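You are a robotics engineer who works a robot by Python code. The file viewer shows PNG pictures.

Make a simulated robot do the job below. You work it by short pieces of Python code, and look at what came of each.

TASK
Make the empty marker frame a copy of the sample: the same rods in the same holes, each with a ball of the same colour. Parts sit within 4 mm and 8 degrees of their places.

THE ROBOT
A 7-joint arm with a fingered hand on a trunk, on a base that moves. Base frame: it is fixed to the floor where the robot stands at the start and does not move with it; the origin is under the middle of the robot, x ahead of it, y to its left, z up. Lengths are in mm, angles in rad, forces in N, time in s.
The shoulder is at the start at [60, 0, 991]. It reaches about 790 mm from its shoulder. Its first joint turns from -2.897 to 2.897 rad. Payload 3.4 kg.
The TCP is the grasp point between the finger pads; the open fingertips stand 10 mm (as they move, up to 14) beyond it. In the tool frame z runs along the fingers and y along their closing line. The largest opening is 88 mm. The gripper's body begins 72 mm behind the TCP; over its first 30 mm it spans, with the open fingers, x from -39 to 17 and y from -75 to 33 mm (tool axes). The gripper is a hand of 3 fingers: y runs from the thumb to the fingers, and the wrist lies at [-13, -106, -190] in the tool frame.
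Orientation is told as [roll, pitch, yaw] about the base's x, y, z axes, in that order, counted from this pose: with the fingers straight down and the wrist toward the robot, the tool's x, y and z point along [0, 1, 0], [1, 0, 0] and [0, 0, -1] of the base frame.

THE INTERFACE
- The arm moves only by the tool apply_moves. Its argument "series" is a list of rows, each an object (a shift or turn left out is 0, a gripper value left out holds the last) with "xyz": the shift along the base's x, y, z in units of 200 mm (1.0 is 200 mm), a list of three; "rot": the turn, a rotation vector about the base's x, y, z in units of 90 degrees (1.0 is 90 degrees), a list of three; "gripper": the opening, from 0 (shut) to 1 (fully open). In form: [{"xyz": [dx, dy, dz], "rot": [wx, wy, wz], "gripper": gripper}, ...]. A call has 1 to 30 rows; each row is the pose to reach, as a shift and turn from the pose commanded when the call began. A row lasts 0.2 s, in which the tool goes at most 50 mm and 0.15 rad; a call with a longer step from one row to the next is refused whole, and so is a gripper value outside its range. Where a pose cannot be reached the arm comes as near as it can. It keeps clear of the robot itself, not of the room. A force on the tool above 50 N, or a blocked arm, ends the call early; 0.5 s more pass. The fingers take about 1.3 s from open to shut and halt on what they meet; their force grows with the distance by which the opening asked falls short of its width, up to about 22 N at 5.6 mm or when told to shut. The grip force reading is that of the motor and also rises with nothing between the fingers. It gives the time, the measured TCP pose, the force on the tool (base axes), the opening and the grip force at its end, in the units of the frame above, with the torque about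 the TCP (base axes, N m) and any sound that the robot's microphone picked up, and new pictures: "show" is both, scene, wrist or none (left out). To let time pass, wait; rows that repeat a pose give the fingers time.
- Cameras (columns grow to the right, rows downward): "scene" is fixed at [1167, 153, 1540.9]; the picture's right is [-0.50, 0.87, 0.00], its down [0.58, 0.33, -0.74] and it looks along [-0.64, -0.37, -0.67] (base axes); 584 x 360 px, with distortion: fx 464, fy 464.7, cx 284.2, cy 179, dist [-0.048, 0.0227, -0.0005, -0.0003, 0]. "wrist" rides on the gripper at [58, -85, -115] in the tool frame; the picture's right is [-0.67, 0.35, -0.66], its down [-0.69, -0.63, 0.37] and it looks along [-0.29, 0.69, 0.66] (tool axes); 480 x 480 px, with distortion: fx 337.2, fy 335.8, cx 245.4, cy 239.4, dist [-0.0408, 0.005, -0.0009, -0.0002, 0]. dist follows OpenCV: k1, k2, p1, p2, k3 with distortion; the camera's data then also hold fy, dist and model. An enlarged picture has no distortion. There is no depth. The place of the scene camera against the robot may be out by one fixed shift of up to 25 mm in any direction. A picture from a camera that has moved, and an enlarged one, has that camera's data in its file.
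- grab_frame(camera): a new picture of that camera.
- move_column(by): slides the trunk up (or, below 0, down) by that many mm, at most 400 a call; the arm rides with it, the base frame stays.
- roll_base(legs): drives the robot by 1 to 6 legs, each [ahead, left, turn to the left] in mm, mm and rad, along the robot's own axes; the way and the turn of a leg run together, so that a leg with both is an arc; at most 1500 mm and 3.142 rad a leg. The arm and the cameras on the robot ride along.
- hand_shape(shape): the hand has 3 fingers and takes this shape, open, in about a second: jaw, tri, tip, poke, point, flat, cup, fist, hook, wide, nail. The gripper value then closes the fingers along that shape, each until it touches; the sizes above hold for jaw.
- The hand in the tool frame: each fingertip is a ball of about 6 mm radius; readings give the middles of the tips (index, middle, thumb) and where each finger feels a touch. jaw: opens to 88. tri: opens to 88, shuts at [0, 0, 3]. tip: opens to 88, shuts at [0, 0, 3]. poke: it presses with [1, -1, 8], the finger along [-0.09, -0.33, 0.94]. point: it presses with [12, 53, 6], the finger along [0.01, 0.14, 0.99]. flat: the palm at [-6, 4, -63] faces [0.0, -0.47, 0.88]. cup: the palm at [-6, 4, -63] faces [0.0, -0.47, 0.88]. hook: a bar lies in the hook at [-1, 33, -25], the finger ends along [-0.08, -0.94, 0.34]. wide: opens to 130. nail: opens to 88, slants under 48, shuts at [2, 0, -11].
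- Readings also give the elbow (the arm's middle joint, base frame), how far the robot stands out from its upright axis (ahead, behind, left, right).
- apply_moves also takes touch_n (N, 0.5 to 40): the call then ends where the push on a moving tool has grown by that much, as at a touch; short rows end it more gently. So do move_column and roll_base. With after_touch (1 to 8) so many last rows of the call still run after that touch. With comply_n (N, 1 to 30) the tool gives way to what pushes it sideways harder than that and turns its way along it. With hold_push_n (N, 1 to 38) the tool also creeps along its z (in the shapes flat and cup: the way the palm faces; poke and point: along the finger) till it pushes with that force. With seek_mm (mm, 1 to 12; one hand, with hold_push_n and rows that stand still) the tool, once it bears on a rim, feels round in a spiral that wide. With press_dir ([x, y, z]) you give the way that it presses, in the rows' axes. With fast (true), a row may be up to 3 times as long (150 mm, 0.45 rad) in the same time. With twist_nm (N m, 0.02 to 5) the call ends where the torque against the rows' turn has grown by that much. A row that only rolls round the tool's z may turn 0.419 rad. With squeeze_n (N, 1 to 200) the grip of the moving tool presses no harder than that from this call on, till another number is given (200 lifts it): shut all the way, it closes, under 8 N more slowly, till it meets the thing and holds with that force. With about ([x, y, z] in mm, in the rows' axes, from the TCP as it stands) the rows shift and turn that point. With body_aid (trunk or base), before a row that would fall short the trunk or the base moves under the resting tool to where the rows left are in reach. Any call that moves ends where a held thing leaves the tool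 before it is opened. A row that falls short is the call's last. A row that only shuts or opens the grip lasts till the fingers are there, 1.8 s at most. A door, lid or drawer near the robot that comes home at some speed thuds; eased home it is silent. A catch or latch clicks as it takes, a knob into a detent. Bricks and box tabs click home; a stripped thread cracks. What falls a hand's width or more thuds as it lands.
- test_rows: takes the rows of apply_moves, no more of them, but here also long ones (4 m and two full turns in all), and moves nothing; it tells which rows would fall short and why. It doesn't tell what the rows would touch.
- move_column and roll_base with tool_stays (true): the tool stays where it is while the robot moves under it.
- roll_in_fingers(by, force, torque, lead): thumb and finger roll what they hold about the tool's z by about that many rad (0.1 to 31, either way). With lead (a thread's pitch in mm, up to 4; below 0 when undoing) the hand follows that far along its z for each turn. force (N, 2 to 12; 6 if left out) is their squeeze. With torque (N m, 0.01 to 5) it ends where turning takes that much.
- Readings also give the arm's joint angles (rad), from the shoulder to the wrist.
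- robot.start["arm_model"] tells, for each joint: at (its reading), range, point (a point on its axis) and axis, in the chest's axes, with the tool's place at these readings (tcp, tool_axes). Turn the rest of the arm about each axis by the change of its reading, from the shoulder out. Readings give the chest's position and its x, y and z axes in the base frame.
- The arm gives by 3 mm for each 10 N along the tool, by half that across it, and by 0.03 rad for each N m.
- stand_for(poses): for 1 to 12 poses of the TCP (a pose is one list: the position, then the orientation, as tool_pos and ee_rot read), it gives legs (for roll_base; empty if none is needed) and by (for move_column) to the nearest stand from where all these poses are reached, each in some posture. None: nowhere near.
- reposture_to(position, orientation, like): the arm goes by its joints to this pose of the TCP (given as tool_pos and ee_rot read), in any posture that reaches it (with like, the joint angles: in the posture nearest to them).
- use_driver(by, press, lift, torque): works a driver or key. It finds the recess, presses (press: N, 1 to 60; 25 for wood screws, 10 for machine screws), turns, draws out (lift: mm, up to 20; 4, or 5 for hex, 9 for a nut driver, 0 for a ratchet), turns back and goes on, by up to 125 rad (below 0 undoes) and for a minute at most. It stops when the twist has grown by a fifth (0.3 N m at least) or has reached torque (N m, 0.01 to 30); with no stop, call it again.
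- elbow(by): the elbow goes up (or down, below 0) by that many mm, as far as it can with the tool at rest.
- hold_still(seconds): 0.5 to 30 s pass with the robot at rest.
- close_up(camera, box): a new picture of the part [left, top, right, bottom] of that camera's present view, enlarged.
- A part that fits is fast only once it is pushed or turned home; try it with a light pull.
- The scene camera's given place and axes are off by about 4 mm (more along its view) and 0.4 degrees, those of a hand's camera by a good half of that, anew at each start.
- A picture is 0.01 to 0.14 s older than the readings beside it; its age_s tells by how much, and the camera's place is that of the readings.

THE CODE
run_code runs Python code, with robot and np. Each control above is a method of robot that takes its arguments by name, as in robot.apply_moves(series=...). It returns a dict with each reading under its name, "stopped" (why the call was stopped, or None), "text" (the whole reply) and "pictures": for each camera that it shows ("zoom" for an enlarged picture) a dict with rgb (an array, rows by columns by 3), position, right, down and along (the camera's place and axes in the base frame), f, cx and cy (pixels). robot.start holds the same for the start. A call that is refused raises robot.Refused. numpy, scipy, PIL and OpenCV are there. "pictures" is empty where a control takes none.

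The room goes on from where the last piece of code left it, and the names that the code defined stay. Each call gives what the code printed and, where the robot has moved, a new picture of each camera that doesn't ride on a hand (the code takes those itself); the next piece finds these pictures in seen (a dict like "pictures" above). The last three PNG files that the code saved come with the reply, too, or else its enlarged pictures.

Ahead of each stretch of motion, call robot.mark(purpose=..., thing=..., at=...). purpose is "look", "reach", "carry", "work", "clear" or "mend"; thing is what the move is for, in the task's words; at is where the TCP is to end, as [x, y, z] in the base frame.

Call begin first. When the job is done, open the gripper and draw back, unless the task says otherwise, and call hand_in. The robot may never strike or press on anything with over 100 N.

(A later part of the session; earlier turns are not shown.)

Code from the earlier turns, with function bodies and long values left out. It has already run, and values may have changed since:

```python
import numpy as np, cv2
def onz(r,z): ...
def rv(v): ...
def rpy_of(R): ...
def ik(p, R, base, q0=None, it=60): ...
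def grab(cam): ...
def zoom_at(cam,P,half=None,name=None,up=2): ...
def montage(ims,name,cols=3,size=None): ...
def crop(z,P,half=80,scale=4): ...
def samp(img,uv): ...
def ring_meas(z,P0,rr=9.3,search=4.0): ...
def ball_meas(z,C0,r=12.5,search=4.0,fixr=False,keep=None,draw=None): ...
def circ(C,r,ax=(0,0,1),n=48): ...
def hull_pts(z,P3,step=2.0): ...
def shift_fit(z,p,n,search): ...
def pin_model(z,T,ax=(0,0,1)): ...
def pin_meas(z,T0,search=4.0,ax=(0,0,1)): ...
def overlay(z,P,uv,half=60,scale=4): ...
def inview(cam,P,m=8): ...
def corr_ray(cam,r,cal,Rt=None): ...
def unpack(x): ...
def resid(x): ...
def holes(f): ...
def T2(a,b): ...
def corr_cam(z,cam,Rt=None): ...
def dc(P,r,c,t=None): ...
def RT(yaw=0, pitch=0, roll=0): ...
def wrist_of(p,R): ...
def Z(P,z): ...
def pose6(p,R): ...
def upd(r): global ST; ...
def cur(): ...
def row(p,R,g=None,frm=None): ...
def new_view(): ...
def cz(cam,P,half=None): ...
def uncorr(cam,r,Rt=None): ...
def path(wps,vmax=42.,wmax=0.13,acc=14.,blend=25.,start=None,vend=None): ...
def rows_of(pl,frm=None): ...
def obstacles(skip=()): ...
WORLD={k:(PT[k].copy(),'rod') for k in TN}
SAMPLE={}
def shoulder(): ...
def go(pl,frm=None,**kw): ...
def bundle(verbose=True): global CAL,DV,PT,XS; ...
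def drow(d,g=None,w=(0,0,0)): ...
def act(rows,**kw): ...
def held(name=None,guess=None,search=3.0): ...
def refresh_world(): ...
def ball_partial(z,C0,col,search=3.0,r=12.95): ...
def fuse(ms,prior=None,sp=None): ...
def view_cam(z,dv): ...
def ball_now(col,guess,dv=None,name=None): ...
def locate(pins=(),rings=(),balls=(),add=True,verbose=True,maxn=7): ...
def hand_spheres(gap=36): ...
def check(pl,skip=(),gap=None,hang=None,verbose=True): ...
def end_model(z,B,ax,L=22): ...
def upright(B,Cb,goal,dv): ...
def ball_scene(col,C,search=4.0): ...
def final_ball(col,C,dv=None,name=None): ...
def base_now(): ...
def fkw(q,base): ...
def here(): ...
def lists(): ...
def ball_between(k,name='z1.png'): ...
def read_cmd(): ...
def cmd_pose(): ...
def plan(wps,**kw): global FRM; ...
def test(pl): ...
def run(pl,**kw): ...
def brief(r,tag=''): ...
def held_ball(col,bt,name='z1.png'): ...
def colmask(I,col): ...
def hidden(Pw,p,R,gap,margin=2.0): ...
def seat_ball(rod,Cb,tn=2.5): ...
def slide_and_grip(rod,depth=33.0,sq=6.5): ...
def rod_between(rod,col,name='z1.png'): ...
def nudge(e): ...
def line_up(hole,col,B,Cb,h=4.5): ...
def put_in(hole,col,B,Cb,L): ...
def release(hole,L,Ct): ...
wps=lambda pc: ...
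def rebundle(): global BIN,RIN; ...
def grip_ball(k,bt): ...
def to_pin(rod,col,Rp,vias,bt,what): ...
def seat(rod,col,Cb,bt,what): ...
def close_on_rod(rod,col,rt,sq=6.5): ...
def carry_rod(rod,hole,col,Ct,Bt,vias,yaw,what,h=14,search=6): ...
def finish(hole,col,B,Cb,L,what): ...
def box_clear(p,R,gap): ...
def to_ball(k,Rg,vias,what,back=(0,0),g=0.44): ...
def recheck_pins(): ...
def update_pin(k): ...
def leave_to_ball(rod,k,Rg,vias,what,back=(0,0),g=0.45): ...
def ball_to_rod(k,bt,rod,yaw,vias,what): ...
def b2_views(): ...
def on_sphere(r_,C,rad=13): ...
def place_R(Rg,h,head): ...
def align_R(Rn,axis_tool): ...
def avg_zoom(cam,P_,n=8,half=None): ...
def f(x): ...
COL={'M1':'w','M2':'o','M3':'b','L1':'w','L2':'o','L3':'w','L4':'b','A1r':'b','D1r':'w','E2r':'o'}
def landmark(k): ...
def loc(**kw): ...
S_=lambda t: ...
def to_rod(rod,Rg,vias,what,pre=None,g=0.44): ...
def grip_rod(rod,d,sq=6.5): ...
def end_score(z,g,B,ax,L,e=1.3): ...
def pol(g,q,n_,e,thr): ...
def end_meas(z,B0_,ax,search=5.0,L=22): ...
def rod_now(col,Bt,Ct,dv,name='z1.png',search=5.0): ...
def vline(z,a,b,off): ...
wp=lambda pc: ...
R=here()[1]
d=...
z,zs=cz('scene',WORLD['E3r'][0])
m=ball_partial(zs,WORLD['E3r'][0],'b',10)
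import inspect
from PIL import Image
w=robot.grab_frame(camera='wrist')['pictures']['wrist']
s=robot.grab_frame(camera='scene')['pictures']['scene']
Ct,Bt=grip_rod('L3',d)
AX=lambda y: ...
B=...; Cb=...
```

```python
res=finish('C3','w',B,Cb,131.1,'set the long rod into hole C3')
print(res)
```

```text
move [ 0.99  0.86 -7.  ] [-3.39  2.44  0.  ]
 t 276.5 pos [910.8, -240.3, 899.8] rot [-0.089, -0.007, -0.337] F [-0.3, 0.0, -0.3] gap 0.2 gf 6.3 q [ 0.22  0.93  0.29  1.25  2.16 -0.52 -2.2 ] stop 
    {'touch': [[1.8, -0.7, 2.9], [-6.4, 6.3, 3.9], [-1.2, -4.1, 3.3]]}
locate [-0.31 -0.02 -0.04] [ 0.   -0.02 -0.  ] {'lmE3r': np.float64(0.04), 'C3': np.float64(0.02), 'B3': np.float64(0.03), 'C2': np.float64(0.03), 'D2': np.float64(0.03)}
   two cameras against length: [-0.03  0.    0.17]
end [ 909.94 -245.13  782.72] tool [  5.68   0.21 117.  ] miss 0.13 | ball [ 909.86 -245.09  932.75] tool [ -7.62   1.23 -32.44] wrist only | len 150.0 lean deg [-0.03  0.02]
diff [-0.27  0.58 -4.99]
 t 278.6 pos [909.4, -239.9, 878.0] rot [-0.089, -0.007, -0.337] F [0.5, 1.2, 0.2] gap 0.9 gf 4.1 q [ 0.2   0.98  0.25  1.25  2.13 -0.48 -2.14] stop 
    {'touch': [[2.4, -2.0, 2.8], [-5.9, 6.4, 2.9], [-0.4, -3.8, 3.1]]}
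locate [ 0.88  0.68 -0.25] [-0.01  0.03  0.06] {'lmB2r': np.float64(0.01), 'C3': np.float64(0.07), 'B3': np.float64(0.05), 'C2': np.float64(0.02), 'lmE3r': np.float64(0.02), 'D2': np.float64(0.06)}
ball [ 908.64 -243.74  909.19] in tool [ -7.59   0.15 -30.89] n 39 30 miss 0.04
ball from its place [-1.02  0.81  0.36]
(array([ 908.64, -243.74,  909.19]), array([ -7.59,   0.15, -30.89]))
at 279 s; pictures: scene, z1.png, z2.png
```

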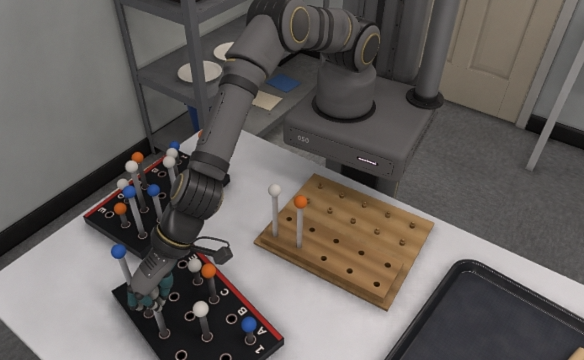

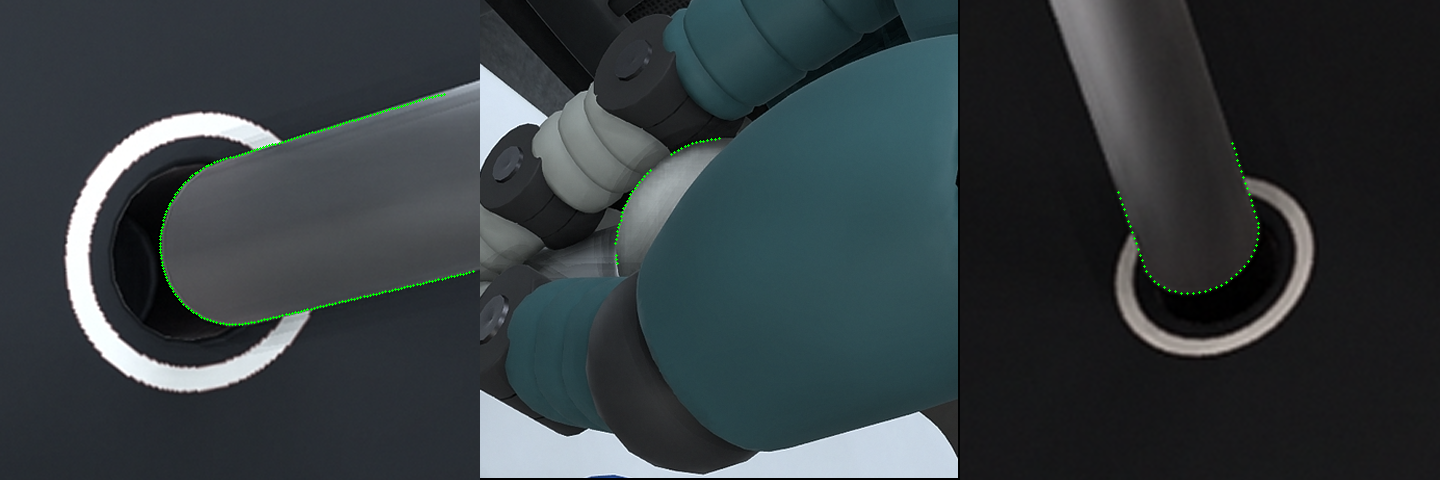

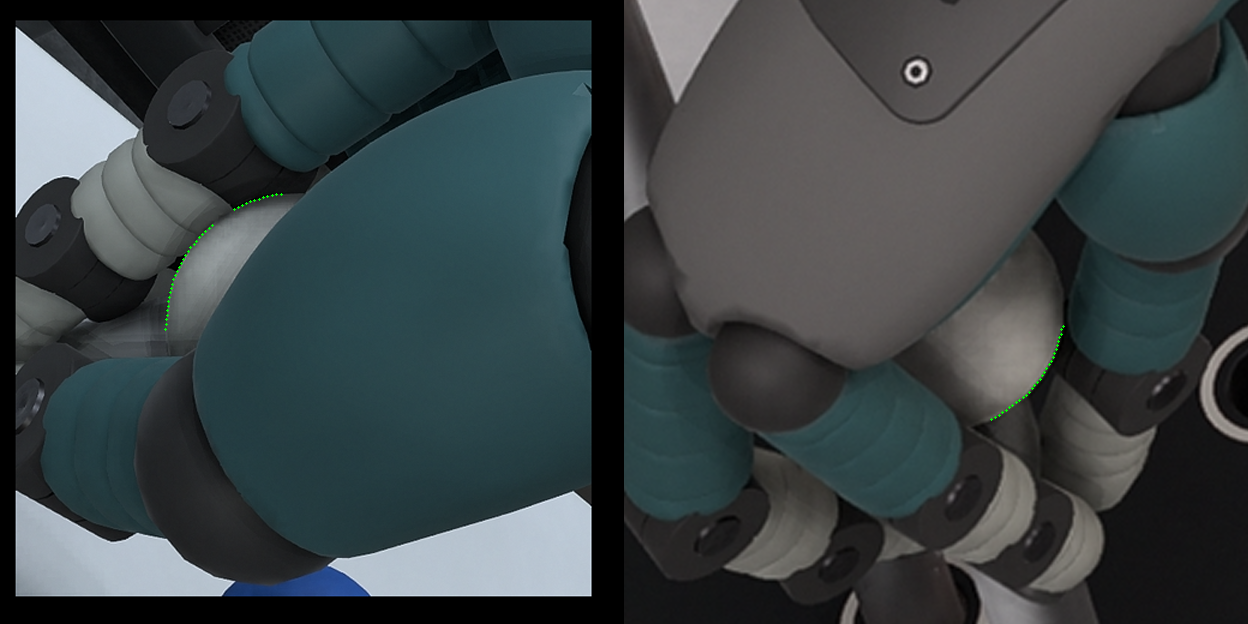

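```python
Cb,Ct=res
COL['C3r']='w';R=here()[1]
d=to_rod('L2',RT(-50),lambda pc:[(pc+[0,0,12],R,0.55,6),(pc+[0,0,90],R,0.55,22),([620,-132,970],RT(-50),0.44,20)],'long rod with orange ball for A3',pre=('C3',131.1,Ct))
print(d)
w=robot.grab_frame(camera='wrist')['pictures']['wrist']
Image.fromarray(w['rgb']).save('w0.png')
```

```text
rows 15 hand (5.7, 'row', 12, 'L2', [-0.0, -26.0, 3.0]) held (1000000000.0,) wrist dist 255 503
rows 1 hand (11.1, 'row', 0, 'L1', [-11.0, 38.0, -29.0]) held (1000000000.0,) wrist dist 257 257
 t 280.2 pos [909.5, -240.0, 878.2] rot [-0.089, -0.007, -0.337] F [0.3, 0.7, -0.1] gap 47.4 gf 0.0 q [ 0.2   0.98  0.25  1.25  2.12 -0.48 -2.14] stop 
    {'mean force': [-0.04, -0.25, 0.07]}
 t 283.6 pos [611.1, -129.1, 893.2] rot [0.0, 0.002, -0.872] F [-0.4, 0.5, -0.6] gap 38.8 gf 0.0 q [-0.14  0.25  0.35  2.47  1.86 -0.74 -0.68] stop 
locate [ 0.05 -0.04 -0.34] [ 0.02 -0.02  0.04] {'lmC1r': np.float64(0.03), 'lmD1r': np.float64(0.11), 'B1': np.float64(0.02), 'E1': np.float64(0.04), 'C2': np.float64(0.04), 'D2': np.float64(0.07), 'lmE2r': np.float64(0.06)}
locate [ 0.05 -0.04 -0.34] [ 0.02 -0.02  0.04] {'lmC1r': np.float64(0.03), 'lmD1r': np.float64(0.11), 'B1': np.float64(0.02), 'E1': np.float64(0.04), 'C2': np.float64(0.04), 'D2': np.float64(0.07), 'lmE2r': np.float64(0.06)}
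ball [ 609.36 -128.81  911.93] in tool [ -1.14  -1.45 -19.07] n 112 180 miss 0.09
ball off [-0.1  -0.07 -0.09]
to go [ -0.53   0.81 -13.83]
[ -0.53   0.81 -13.83]
at 284 s; pictures: scene, z1.png, w0.png
```

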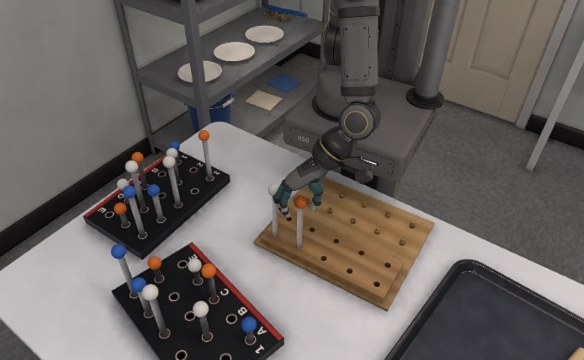

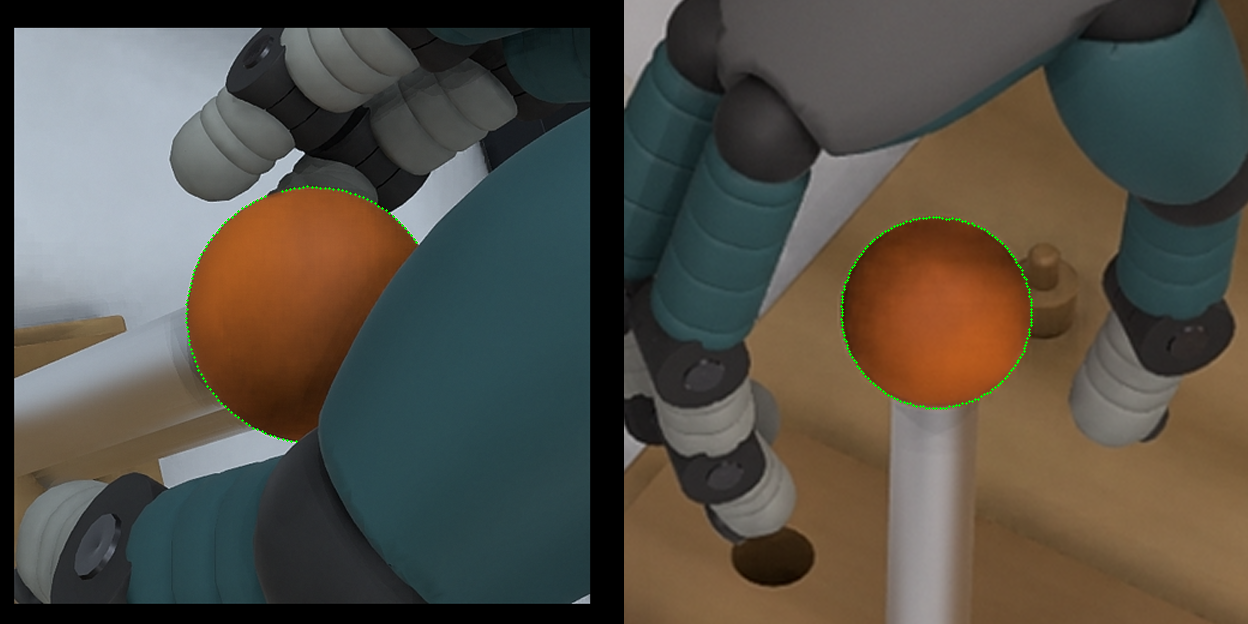

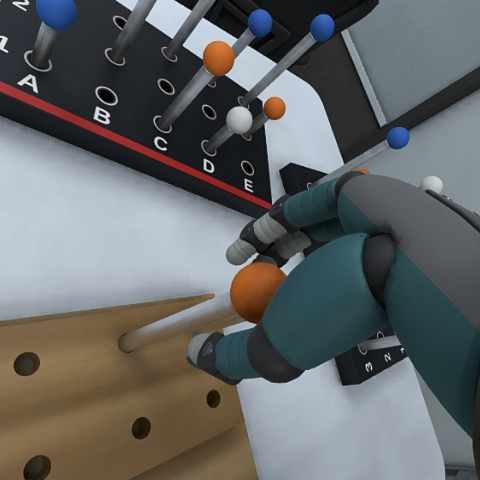

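```python
Ct,Bt=grip_rod('L2',d)
AX=lambda y:align_R(RT(y),Ct-Bt)
B,Cb=carry_rod('L2','A3','o',Ct,Bt,lambda p,R,hov,Rp:[(p+[0,0,55],R,0,25),([735,-122,995],AX(-35),0,70),(Z(hov,995)+[-6,1,0],Rp,0,40)],-19,'long rod with orange ball to hole A3',search=12)
```

```text
t 286.5 pos [610.6, -129.1, 879.2] rot [0.0, 0.003, -0.869] F [0.8, 0.2, -0.3] gap 4.2 gf 6.5 q [-0.15  0.3   0.34  2.47  1.8  -0.74 -0.61] stop 
    {'touch': [[3.2, 0.6, 3.8], [-5.0, 2.9, 4.0], [-0.1, -7.1, 1.7]]}
tips [[7.1, 2.9, 2.5], [-7.2, 5.3, 2.7], [-0.4, -12.0, 1.6]]
locate [ 1.2   0.15 -1.22] [ 0.04 -0.    0.15] {'lmC1r': np.float64(0.04), 'lmD1r': np.float64(0.11), 'B1': np.float64(0.02), 'E1': np.float64(0.06), 'C2': np.float64(0.03), 'D2': np.float64(0.02), 'lmE2r': np.float64(0.08)}
locate [ 1.2   0.16 -1.22] [ 0.04 -0.    0.15] {'lmC1r': np.float64(0.04), 'lmD1r': np.float64(0.11), 'B1': np.float64(0.01), 'E1': np.float64(0.06), 'C2': np.float64(0.03), 'D2': np.float64(0.02), 'lmE2r': np.float64(0.08)}
ball [ 608.73 -128.3   911.98] in tool [ -1.91  -2.59 -33.99] n 78 138 miss 0.06
ball off [-0.73  0.43 -0.05] Ct [ -1.91  -2.59 -33.99] Bt [ -1.31  -1.39 116.19]
rows 17 hand (14.4, 'row', 0, 'L1', [-11.0, 28.0, -29.0]) held (23.5, 'row', 10, 'B2r') wrist dist 256 542
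rows 1 hand (43.6, 'row', 0, 'B2r', [1.0, -33.0, -4.0]) held (1000000000.0,) wrist dist 544 544
 t 290.4 pos [948.1, -137.1, 908.6] rot [-0.002, 0.005, -0.336] F [0.4, 0.8, -1.1] gap 3.3 gf 6.4 q [ 0.06  1.1   0.37  0.93  2.23 -0.69 -2.2 ] stop 
    {'touch': [[4.0, 1.3, 3.2], [-5.3, 2.9, 3.2], [-0.9, -6.6, 3.2]]}
tips [[7.1, 2.9, 2.5], [-6.7, 5.8, 4.1], [0.7, -11.9, 2.2]]
locate [-1.58  1.19 -0.79] [0.01 0.05 0.03] {'lmC3r': np.float64(0.05), 'A3': np.float64(0.03), 'A2': np.float64(0.03), 'B3': np.float64(0.05)}
end [ 946.75 -134.42  790.82] tool [  1.72   0.42 116.98] miss None | ball [ 947.4  -139.92  940.92] tool [ -3.57   1.96 -33.12] scene | len 150.2 lean deg [ 0.25 -2.1 ]
diff [ -0.79  -4.17 -13.09]
at 290 s; pictures: scene, z1.png
```

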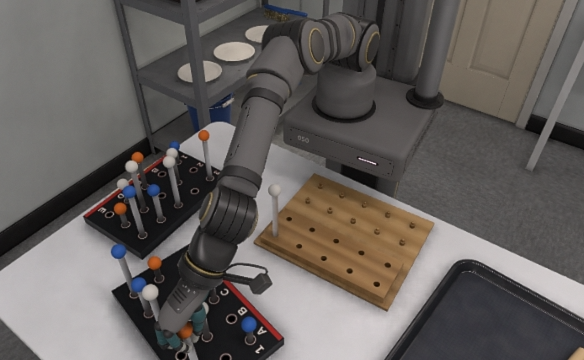

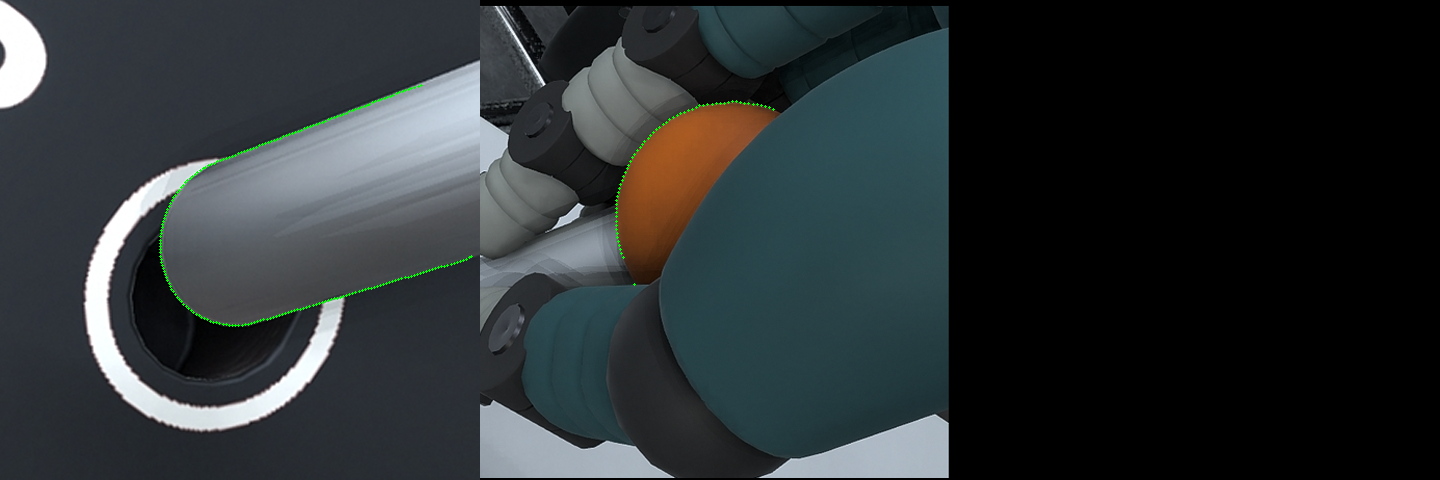

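```python
res=finish('A3','o',B,Cb,131.1,'set the long rod into hole A3')
print(res)
```

```text
move [-1.3   0.11 -8.61] [-2.1  -0.25  0.  ]
 t 291.3 pos [947.9, -138.1, 900.7] rot [-0.036, -0.01, -0.337] F [0.3, 0.3, -0.9] gap 3.3 gf 6.3 q [ 0.03  1.11  0.33  0.94  2.19 -0.68 -2.15] stop 
    {'touch': [[3.7, 1.1, 2.7], [-5.9, 2.3, 2.9], [-1.0, -7.3, 3.0]]}
locate [ 0.51  0.24 -0.43] [ 0.01 -0.04 -0.01] {'lmC3r': np.float64(0.04), 'A3': np.float64(0.04), 'A2': np.float64(0.03), 'B3': np.float64(0.02)}
end [ 945.74 -138.35  782.58] tool [  2.85  -3.6  117.64] miss None | ball [ 946.   -138.17  932.78] tool [ -2.25  -1.82 -32.47] scene | len 150.2 lean deg [0.1  0.07]
diff [ 0.22 -0.25 -4.84]
 t 293.4 pos [947.7, -137.5, 874.5] rot [-0.038, -0.01, -0.336] F [0.1, 0.2, 0.8] gap 3.1 gf 6.6 q [ 0.02  1.16  0.31  0.93  2.17 -0.65 -2.12] stop 
    {'touch': [[3.7, 0.9, 2.9], [-4.3, 3.0, 5.4], [-0.1, -8.9, 2.4]]}
locate [-0.97 -1.01  0.09] [-0.   -0.   -0.02] {'A3': np.float64(0.02), 'A2': np.float64(0.03), 'B3': np.float64(0.04), 'lmC3r': np.float64(0.01)}
ball [ 945.21 -137.6   908.84] in tool [ -0.94  -1.39 -34.26] n 72 89 miss 0.4
ball from its place [-0.75  1.    0.01]
(array([ 945.21, -137.6 ,  908.84]), array([ -0.94,  -1.39, -34.26]))
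at 293 s; pictures: scene, z1.png, z2.png
```

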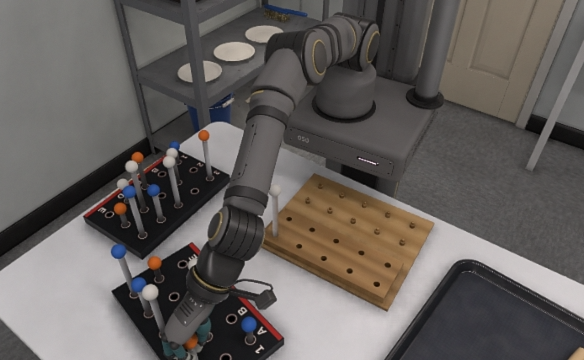

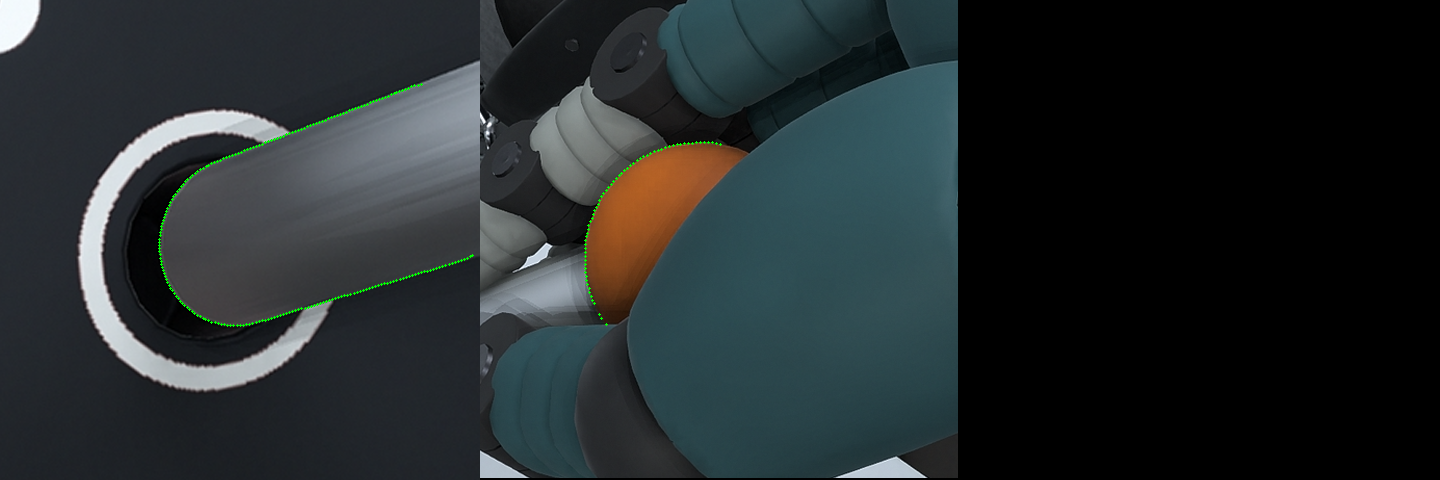

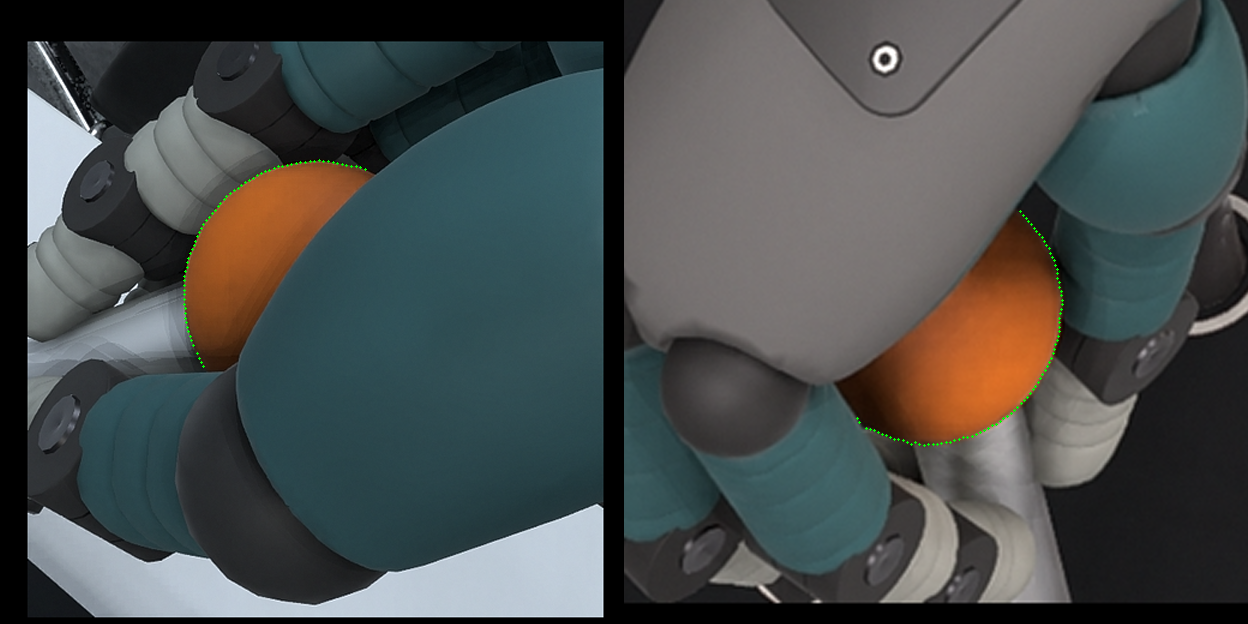

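```python
Cb,Ct=res
COL['A3r']='o';R=here()[1]
d=to_rod('L1',RT(-66),lambda pc:[(pc+[0,0,12],R,0.55,6),(pc+[0,0,90],R,0.55,22),([618,-188,970],RT(-66),0.44,20)],'long rod with white ball for D2',pre=('A3',131.1,Ct))
print(d)
w=robot.grab_frame(camera='wrist')['pictures']['wrist']
Image.fromarray(w['rgb']).save('w0.png')
```

```text
rows 15 hand (5.7, 'row', 12, 'L1', [0.0, -26.0, 3.0]) held (1000000000.0,) wrist dist 257 541
rows 1 hand (153.9, 'row', 0, 'D1r', [9.0, 34.0, -8.0]) held (1000000000.0,) wrist dist 259 259
 t 295.0 pos [948.3, -139.2, 876.5] rot [-0.035, -0.011, -0.337] F [-0.5, -0.8, -0.6] gap 48.6 gf 0.1 q [ 0.02  1.16  0.31  0.92  2.17 -0.65 -2.12] stop 
    {'mean force': [0.22, -0.19, 0.45]}
 t 298.6 pos [606.6, -189.2, 892.8] rot [0.002, 0.001, -1.152] F [-0.1, -0.2, -0.1] gap 38.5 gf 0.1 q [-0.1   0.24  0.21  2.47  1.96 -0.76 -0.66] stop 
locate [-0.96  0.46 -0.73] [ 0.09 -0.04 -0.02] {'lmD1r': np.float64(0.08), 'E1': np.float64(0.04), 'lmE2r': np.float64(0.07), 'D2': np.float64(0.04), 'C2': np.float64(0.1)}
locate [-0.96  0.46 -0.73] [ 0.09 -0.04 -0.02] {'lmD1r': np.float64(0.08), 'E1': np.float64(0.04), 'lmE2r': np.float64(0.06), 'D2': np.float64(0.04), 'C2': np.float64(0.1)}
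ball [ 606.09 -188.83  912.21] in tool [  0.45   0.22 -20.14] n 101 167 miss 0.14
ball off [0.15 0.05 0.18]
to go [  1.39  -0.06 -13.04]
[  1.39  -0.06 -13.04]
at 299 s; pictures: scene, z1.png, w0.png
```

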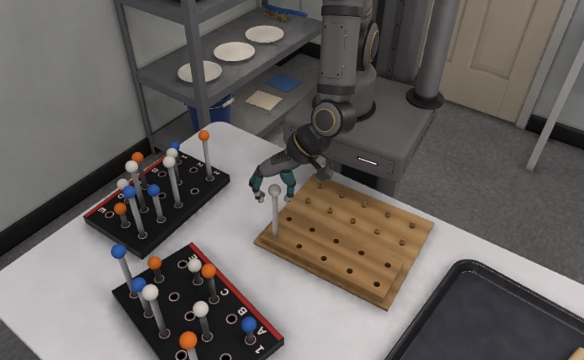

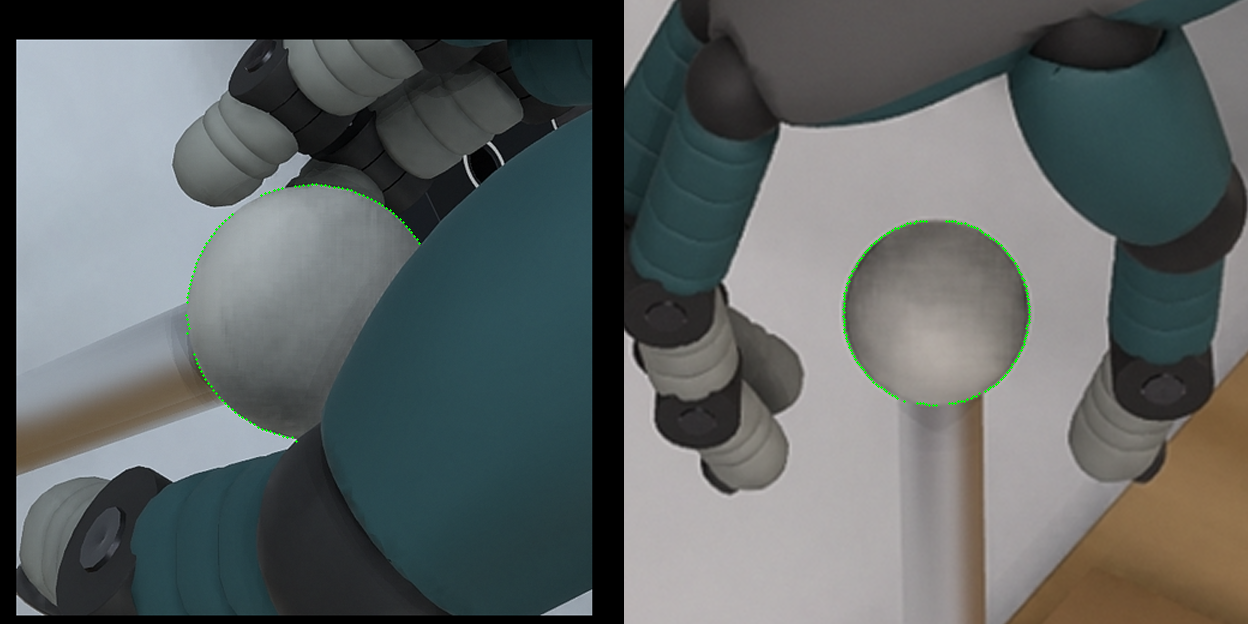

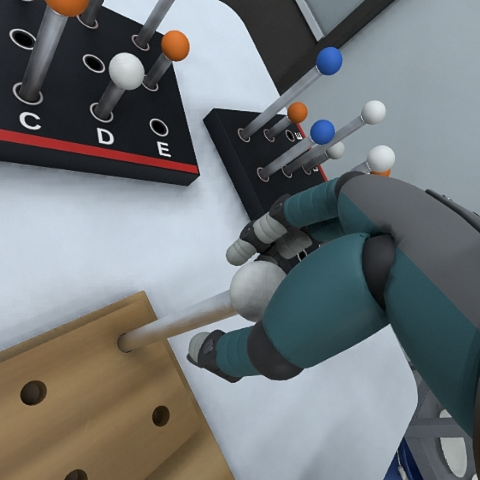

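```python
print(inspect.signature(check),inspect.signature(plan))
p,R=here()[:2]
pl=plan([(p+[0,0,10],R,0.5,0)])
print(type(pl),pl if len(pl)<4 else pl[:2])
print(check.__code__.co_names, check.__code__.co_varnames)
print({k:v for k,v in WORLD.items() if k.endswith('r')})
```

```text
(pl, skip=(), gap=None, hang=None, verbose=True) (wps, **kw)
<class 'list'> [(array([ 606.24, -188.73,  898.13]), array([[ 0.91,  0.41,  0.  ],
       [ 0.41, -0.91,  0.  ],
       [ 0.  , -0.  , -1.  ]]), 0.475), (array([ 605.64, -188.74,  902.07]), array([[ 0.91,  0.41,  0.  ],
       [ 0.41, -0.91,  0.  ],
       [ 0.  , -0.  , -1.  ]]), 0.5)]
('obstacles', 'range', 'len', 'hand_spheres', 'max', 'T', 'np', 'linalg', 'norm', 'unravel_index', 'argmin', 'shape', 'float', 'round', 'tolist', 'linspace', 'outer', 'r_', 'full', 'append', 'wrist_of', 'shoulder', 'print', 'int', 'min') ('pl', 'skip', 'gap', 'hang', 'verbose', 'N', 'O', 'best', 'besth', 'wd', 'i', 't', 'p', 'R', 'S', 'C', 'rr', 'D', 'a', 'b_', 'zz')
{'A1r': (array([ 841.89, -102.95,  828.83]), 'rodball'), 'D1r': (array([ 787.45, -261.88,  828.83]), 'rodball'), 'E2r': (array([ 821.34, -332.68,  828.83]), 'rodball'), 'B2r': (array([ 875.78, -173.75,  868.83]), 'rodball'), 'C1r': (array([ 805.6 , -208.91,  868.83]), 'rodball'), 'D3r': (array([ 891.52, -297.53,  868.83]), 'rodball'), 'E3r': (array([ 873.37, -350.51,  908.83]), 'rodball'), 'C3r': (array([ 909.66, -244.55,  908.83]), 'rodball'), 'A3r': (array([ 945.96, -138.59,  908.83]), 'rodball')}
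at 299 s; pictures: scene
```

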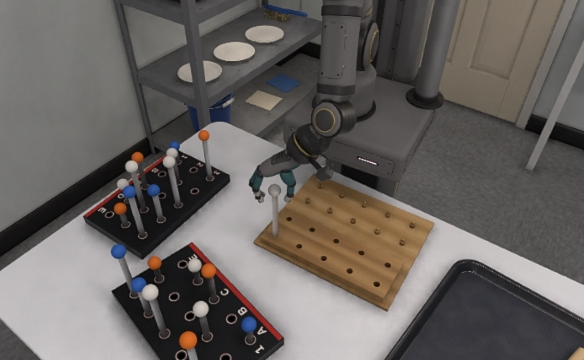

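```python
D2=np.array([839.5,-279.7,876.0])
for y in (10,0,-10,-19,-30,-40,-50,-66):
    print(y,end=' ')
    check([(D2+[0,0,z],RT(y),0.55) for z in (0,12,30,50)],skip=('L1',))
```

```text
10 rows 4 hand (4.6, 'row', 0, 'D3r', [-9.0, 38.0, -8.0]) held (1000000000.0,) wrist dist 449 451
0 rows 4 hand (2.0, 'row', 0, 'D3r', [-9.0, 38.0, -8.0]) held (1000000000.0,) wrist dist 440 442
-10 rows 4 hand (2.0, 'row', 0, 'D3r', [-9.0, 38.0, -8.0]) held (1000000000.0,) wrist dist 435 437
-19 rows 4 hand (4.4, 'row', 0, 'D3r', [9.0, 38.0, -8.0]) held (1000000000.0,) wrist dist 434 436
-30 rows 4 hand (1.8, 'row', 0, 'D3r', [9.0, 38.0, -8.0]) held (1000000000.0,) wrist dist 437 438
-40 rows 4 hand (2.3, 'row', 0, 'D3r', [9.0, 38.0, -8.0]) held (1000000000.0,) wrist dist 444 445
-50 rows 4 hand (5.5, 'row', 0, 'D3r', [9.0, 38.0, -8.0]) held (1000000000.0,) wrist dist 454 455
-66 rows 4 hand (13.5, 'row', 0, 'D3r', [8.0, 34.0, -2.0]) held (1000000000.0,) wrist dist 476 477
at 299 s; pictures: none, as the robot has not moved
```

```python
for y in (-60,-66,-72,-78):
    print(y,end=' ')
    check([(D2+[0,0,z],RT(y),0.55) for z in (0,12,30,50)],skip=('L1',))
Ct,Bt=grip_rod('L1',d)
AX=lambda y:align_R(RT(y),Ct-Bt)
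B,Cb=carry_rod('L1','D2','w',Ct,Bt,lambda p,R,hov,Rp:[(p+[0,0,55],R,0,25),([720,-262,990],AX(-66),0,60),(Z(hov,990)+[-6,1,0],Rp,0,35)],-66,'long rod with white ball to hole D2',search=12)
```

```text
-60 rows 4 hand (10.3, 'row', 0, 'D3r', [8.0, 34.0, -2.0]) held (1000000000.0,) wrist dist 467 468
-66 rows 4 hand (13.5, 'row', 0, 'D3r', [8.0, 34.0, -2.0]) held (1000000000.0,) wrist dist 476 477
-72 rows 4 hand (16.9, 'row', 0, 'D3r', [8.0, 34.0, -2.0]) held (1000000000.0,) wrist dist 486 487
-78 rows 4 hand (16.3, 'row', 1, 'E3r', [11.0, 40.0, -29.0]) held (1000000000.0,) wrist dist 496 497
 t 301.3 pos [607.7, -188.5, 880.5] rot [0.002, 0.001, -1.152] F [-0.8, 0.6, -0.5] gap 4.3 gf 4.8 q [-0.11  0.3   0.2   2.46  1.91 -0.75 -0.6 ] stop 
    {'touch': [[3.9, 2.5, 3.2], [-5.8, 6.2, 3.1], [-0.7, -5.0, 2.3]]}
tips [[7.5, 4.0, 2.2], [-6.8, 9.6, 3.7], [0.8, -8.7, 2.1]]
locate [-1.09  0.69 -0.29] [ 0.04 -0.03  0.02] {'lmD1r': np.float64(0.15), 'E1': np.float64(0.02), 'lmE2r': np.float64(0.05), 'D2': np.float64(0.07), 'C2': np.float64(0.07)}
locate [-1.09  0.7  -0.28] [ 0.04 -0.03  0.02] {'lmD1r': np.float64(0.15), 'E1': np.float64(0.02), 'lmE2r': np.float64(0.05), 'D2': np.float64(0.07), 'C2': np.float64(0.07)}
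ball [ 606.7  -191.81  912.51] in tool [ -1.46   3.64 -32.31] n 64 81 miss 0.18
ball off [ 0.76 -2.93  0.48] Ct [ -1.46   3.64 -32.31] Bt [ -1.49   0.6  118.41]
rows 14 hand (39.6, 'row', 13, 'D3r', [7.0, 8.0, 3.0]) held (22.3, 'row', 8, 'D1r') wrist dist 256 474
rows 1 hand (13.2, 'row', 0, 'D3r', [8.0, 34.0, -2.0]) held (1000000000.0,) wrist dist 476 476
 t 304.6 pos [840.7, -276.0, 909.5] rot [-0.004, -0.017, -1.153] F [0.4, 0.4, 0.4] gap 4.4 gf 4.8 q [ 0.06  0.8   0.07  1.43  2.21 -0.84 -1.38] stop 
    {'touch': [[2.1, 2.9, 3.1], [-6.4, 5.3, 2.5], [-1.3, -5.3, 2.5]]}
tips [[6.9, 4.0, 2.7], [-6.4, 9.4, 3.3], [-0.2, -9.2, 2.1]]
locate [-0.45  0.43  1.67] [ 0.   -0.02  0.  ] {'lmD3r': np.float64(0.03), 'lmC3r': np.float64(0.03), 'lmD1r': np.float64(0.07), 'D2': np.float64(0.08), 'C2': np.float64(0.05), 'E1': np.float64(0.03)}
   two cameras against length: [0.09 0.55 1.14]
end [ 837.09 -272.53  793.81] tool [ -1.22  -6.07 117.27] miss 0.08 | ball [ 837.64 -278.07  942.79] tool [ -3.52   1.76 -31.59] scene | len 149.1 lean deg [ 0.21 -2.13]
diff [  2.39  -7.17 -16.08]
at 305 s; pictures: scene, z1.png
```

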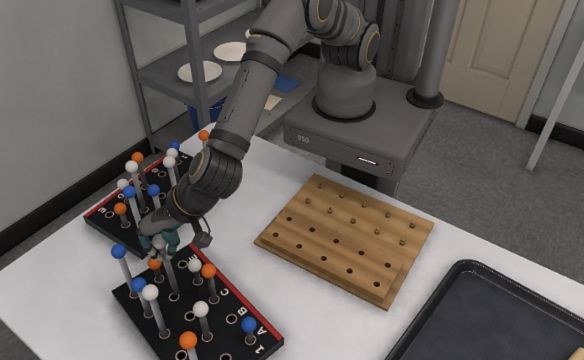

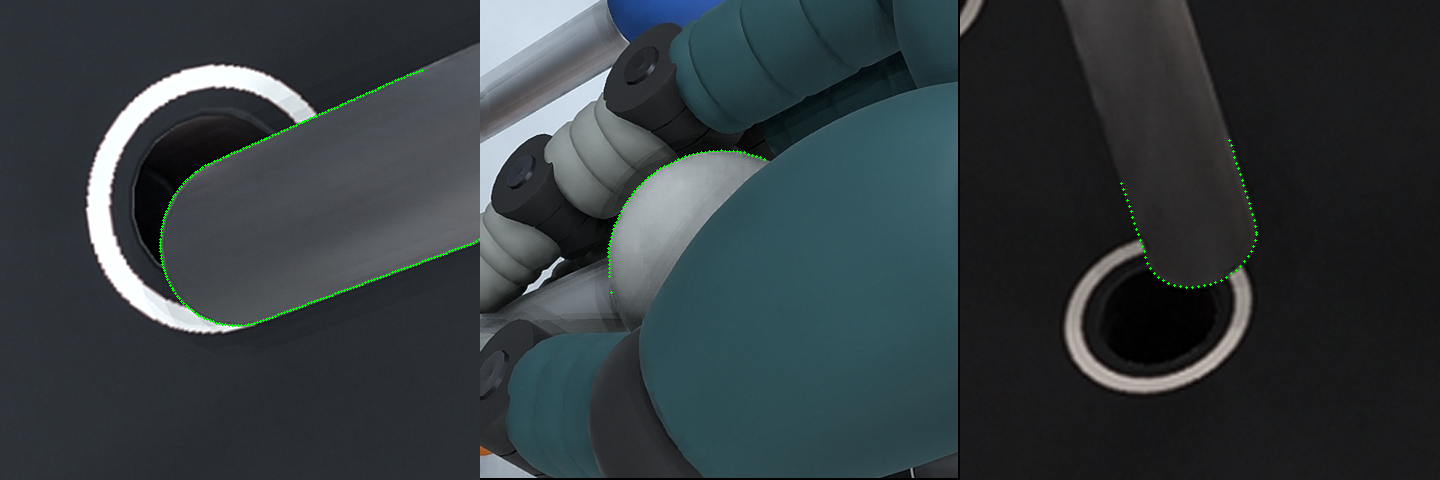

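```python
res=finish('D2','w',B,Cb,131.1,'set the long rod into hole D2')
print(res)
```

```text
move [  1.96  -2.81 -11.54] [-2.13 -0.21  0.  ]
 t 305.5 pos [843.6, -278.9, 899.1] rot [-0.015, -0.057, -1.152] F [-0.1, -0.4, -1.1] gap 4.3 gf 4.1 q [ 0.03  0.84  0.04  1.42  2.16 -0.84 -1.33] stop 
    {'touch': [[2.2, 3.6, 2.5], [-6.5, 5.4, 2.9], [-1.1, -5.2, 2.7]]}
locate [-0.61  1.51  0.14] [0.01 0.02 0.04] {'lmD3r': np.float64(0.01), 'lmC3r': np.float64(0.02), 'lmD1r': np.float64(0.08), 'D2': np.float64(0.04), 'C2': np.float64(0.02), 'E1': np.float64(0.02)}
   two cameras against length: [0.02 0.18 0.29]
end [ 839.84 -281.51  780.97] tool [ -2.76  -4.23 118.28] miss 0.06 | ball [ 839.81 -280.86  930.87] tool [ -4.8    3.67 -31.4 ] scene | len 149.9 lean deg [-0.01  0.25]
diff [-0.35  1.81 -3.23]
 t 307.5 pos [841.7, -278.4, 877.1] rot [-0.015, -0.057, -1.152] F [0.2, 0.3, -0.6] gap 4.3 gf 4.3 q [ 0.02  0.89  0.03  1.41  2.14 -0.82 -1.29] stop 
    {'touch': [[2.4, 2.8, 3.2], [-5.7, 6.1, 2.9], [-1.1, -5.3, 2.9]]}
locate [-0.3  -0.19 -0.13] [ 0.01 -0.01  0.02] {'lmD3r': np.float64(0.02), 'lmD1r': np.float64(0.06), 'lmC3r': np.float64(0.02), 'D2': np.float64(0.06), 'C2': np.float64(0.02), 'E1': np.float64(0.01)}
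ball [ 840.61 -279.98  909.6 ] in tool [ -1.77   2.79 -32.51] n 64 48 miss 0.29
ball from its place [ 1.12 -0.27  0.77]
(array([ 840.61, -279.98,  909.6 ]), array([ -1.77,   2.79, -32.51]))
at 308 s; pictures: scene, z1.png, z2.png
```

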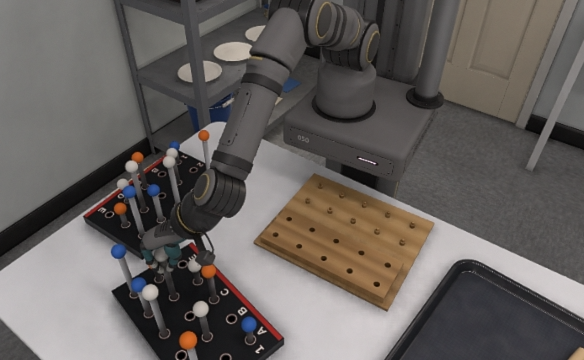

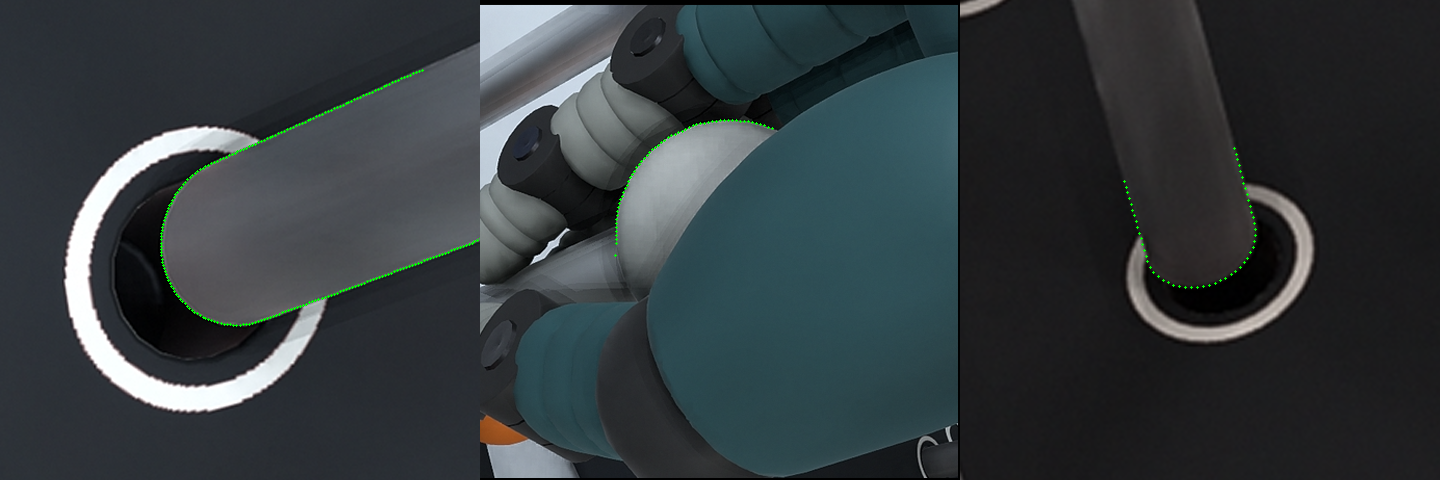

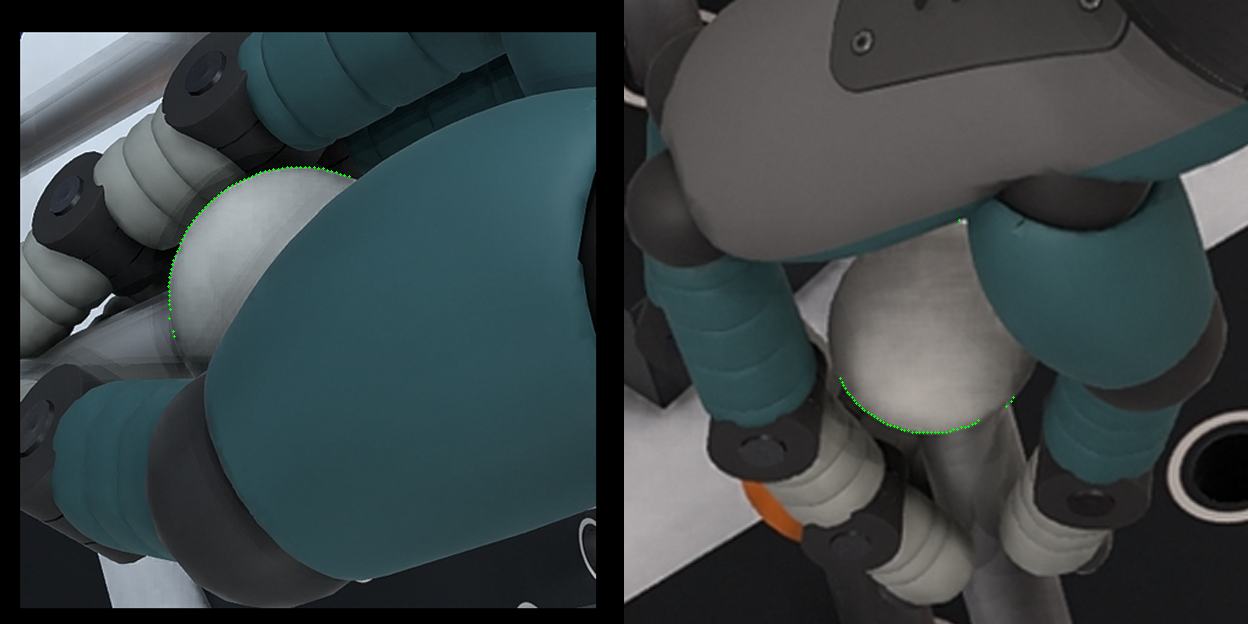

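```python
Cb,Ct=res
COL['D2r']='w';R=here()[1]
end=[670,-175,985]
robot.mark(purpose='clear',thing='long rod with white ball in hole D2',at=end)
pc=release('D2',131.1,Ct)
pl=plan([(pc+[0,0,12],R,0.55,6),(pc+[0,0,95],R,0.55,22),(end,RT(-48),1.0,0)])
c=check(pl); t=test(pl); print(c,t)
```

```text
t 309.1 pos [841.6, -278.5, 877.1] rot [-0.015, -0.057, -1.152] F [0.0, -0.3, 0.1] gap 47.3 gf 0.0 q [ 0.02  0.89  0.03  1.41  2.14 -0.82 -1.29] stop 
    {'mean force': [0.06, 0.12, -0.13]}
rows 10 hand (10.7, 'row', 2, 'D2r', [-0.0, -30.0, 3.0]) held (1000000000.0,) wrist dist 299 477
(10.7, np.float64(299.0123814394568), np.float64(477.22786800436126)) True
at 309 s; pictures: scene
```

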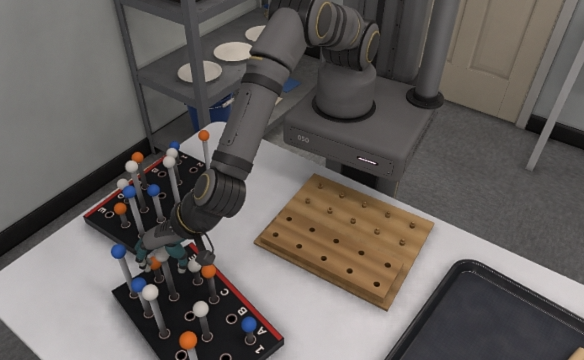

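```python
robot.mark(purpose='clear',thing='long rod with white ball in hole D2',at=end)
run(pl)
w=robot.grab_frame(camera='wrist')['pictures']['wrist']
Image.fromarray(w['rgb']).resize((960,960),Image.LANCZOS).save('w0.png')
z=robot.close_up(camera='scene',box=[70,120,300,360])['pictures']['zoom']
Image.fromarray(z['rgb']).save('s0.png')
print(SAMPLE)
```

```text
t 311.9 pos [668.1, -174.7, 987.0] rot [-0.001, 0.002, -0.839] F [-0.4, -1.0, -0.7] gap 81.1 gf 0.1 q [-0.01  0.03  0.24  2.3   2.2  -0.72 -1.35] stop 
{'A1': array([ 520.54, -533.59,  827.43]), 'A3': array([ 530.04, -423.39,  907.46]), 'B2': array([ 580.26, -483.36,  866.88]), 'C1': array([ 633.05, -543.06,  867.43]), 'C3': array([ 640.97, -432.28,  907.2 ]), 'D1': array([ 688.8 , -547.92,  826.96]), 'D2': array([ 693.28, -491.38,  907.93]), 'D3': array([ 696.92, -436.77,  866.83]), 'E2': array([ 749.07, -494.9 ,  828.7 ]), 'E3': array([ 753.5 , -440.43,  908.67])}
at 313 s; pictures: scene, w0.png, s0.png
```

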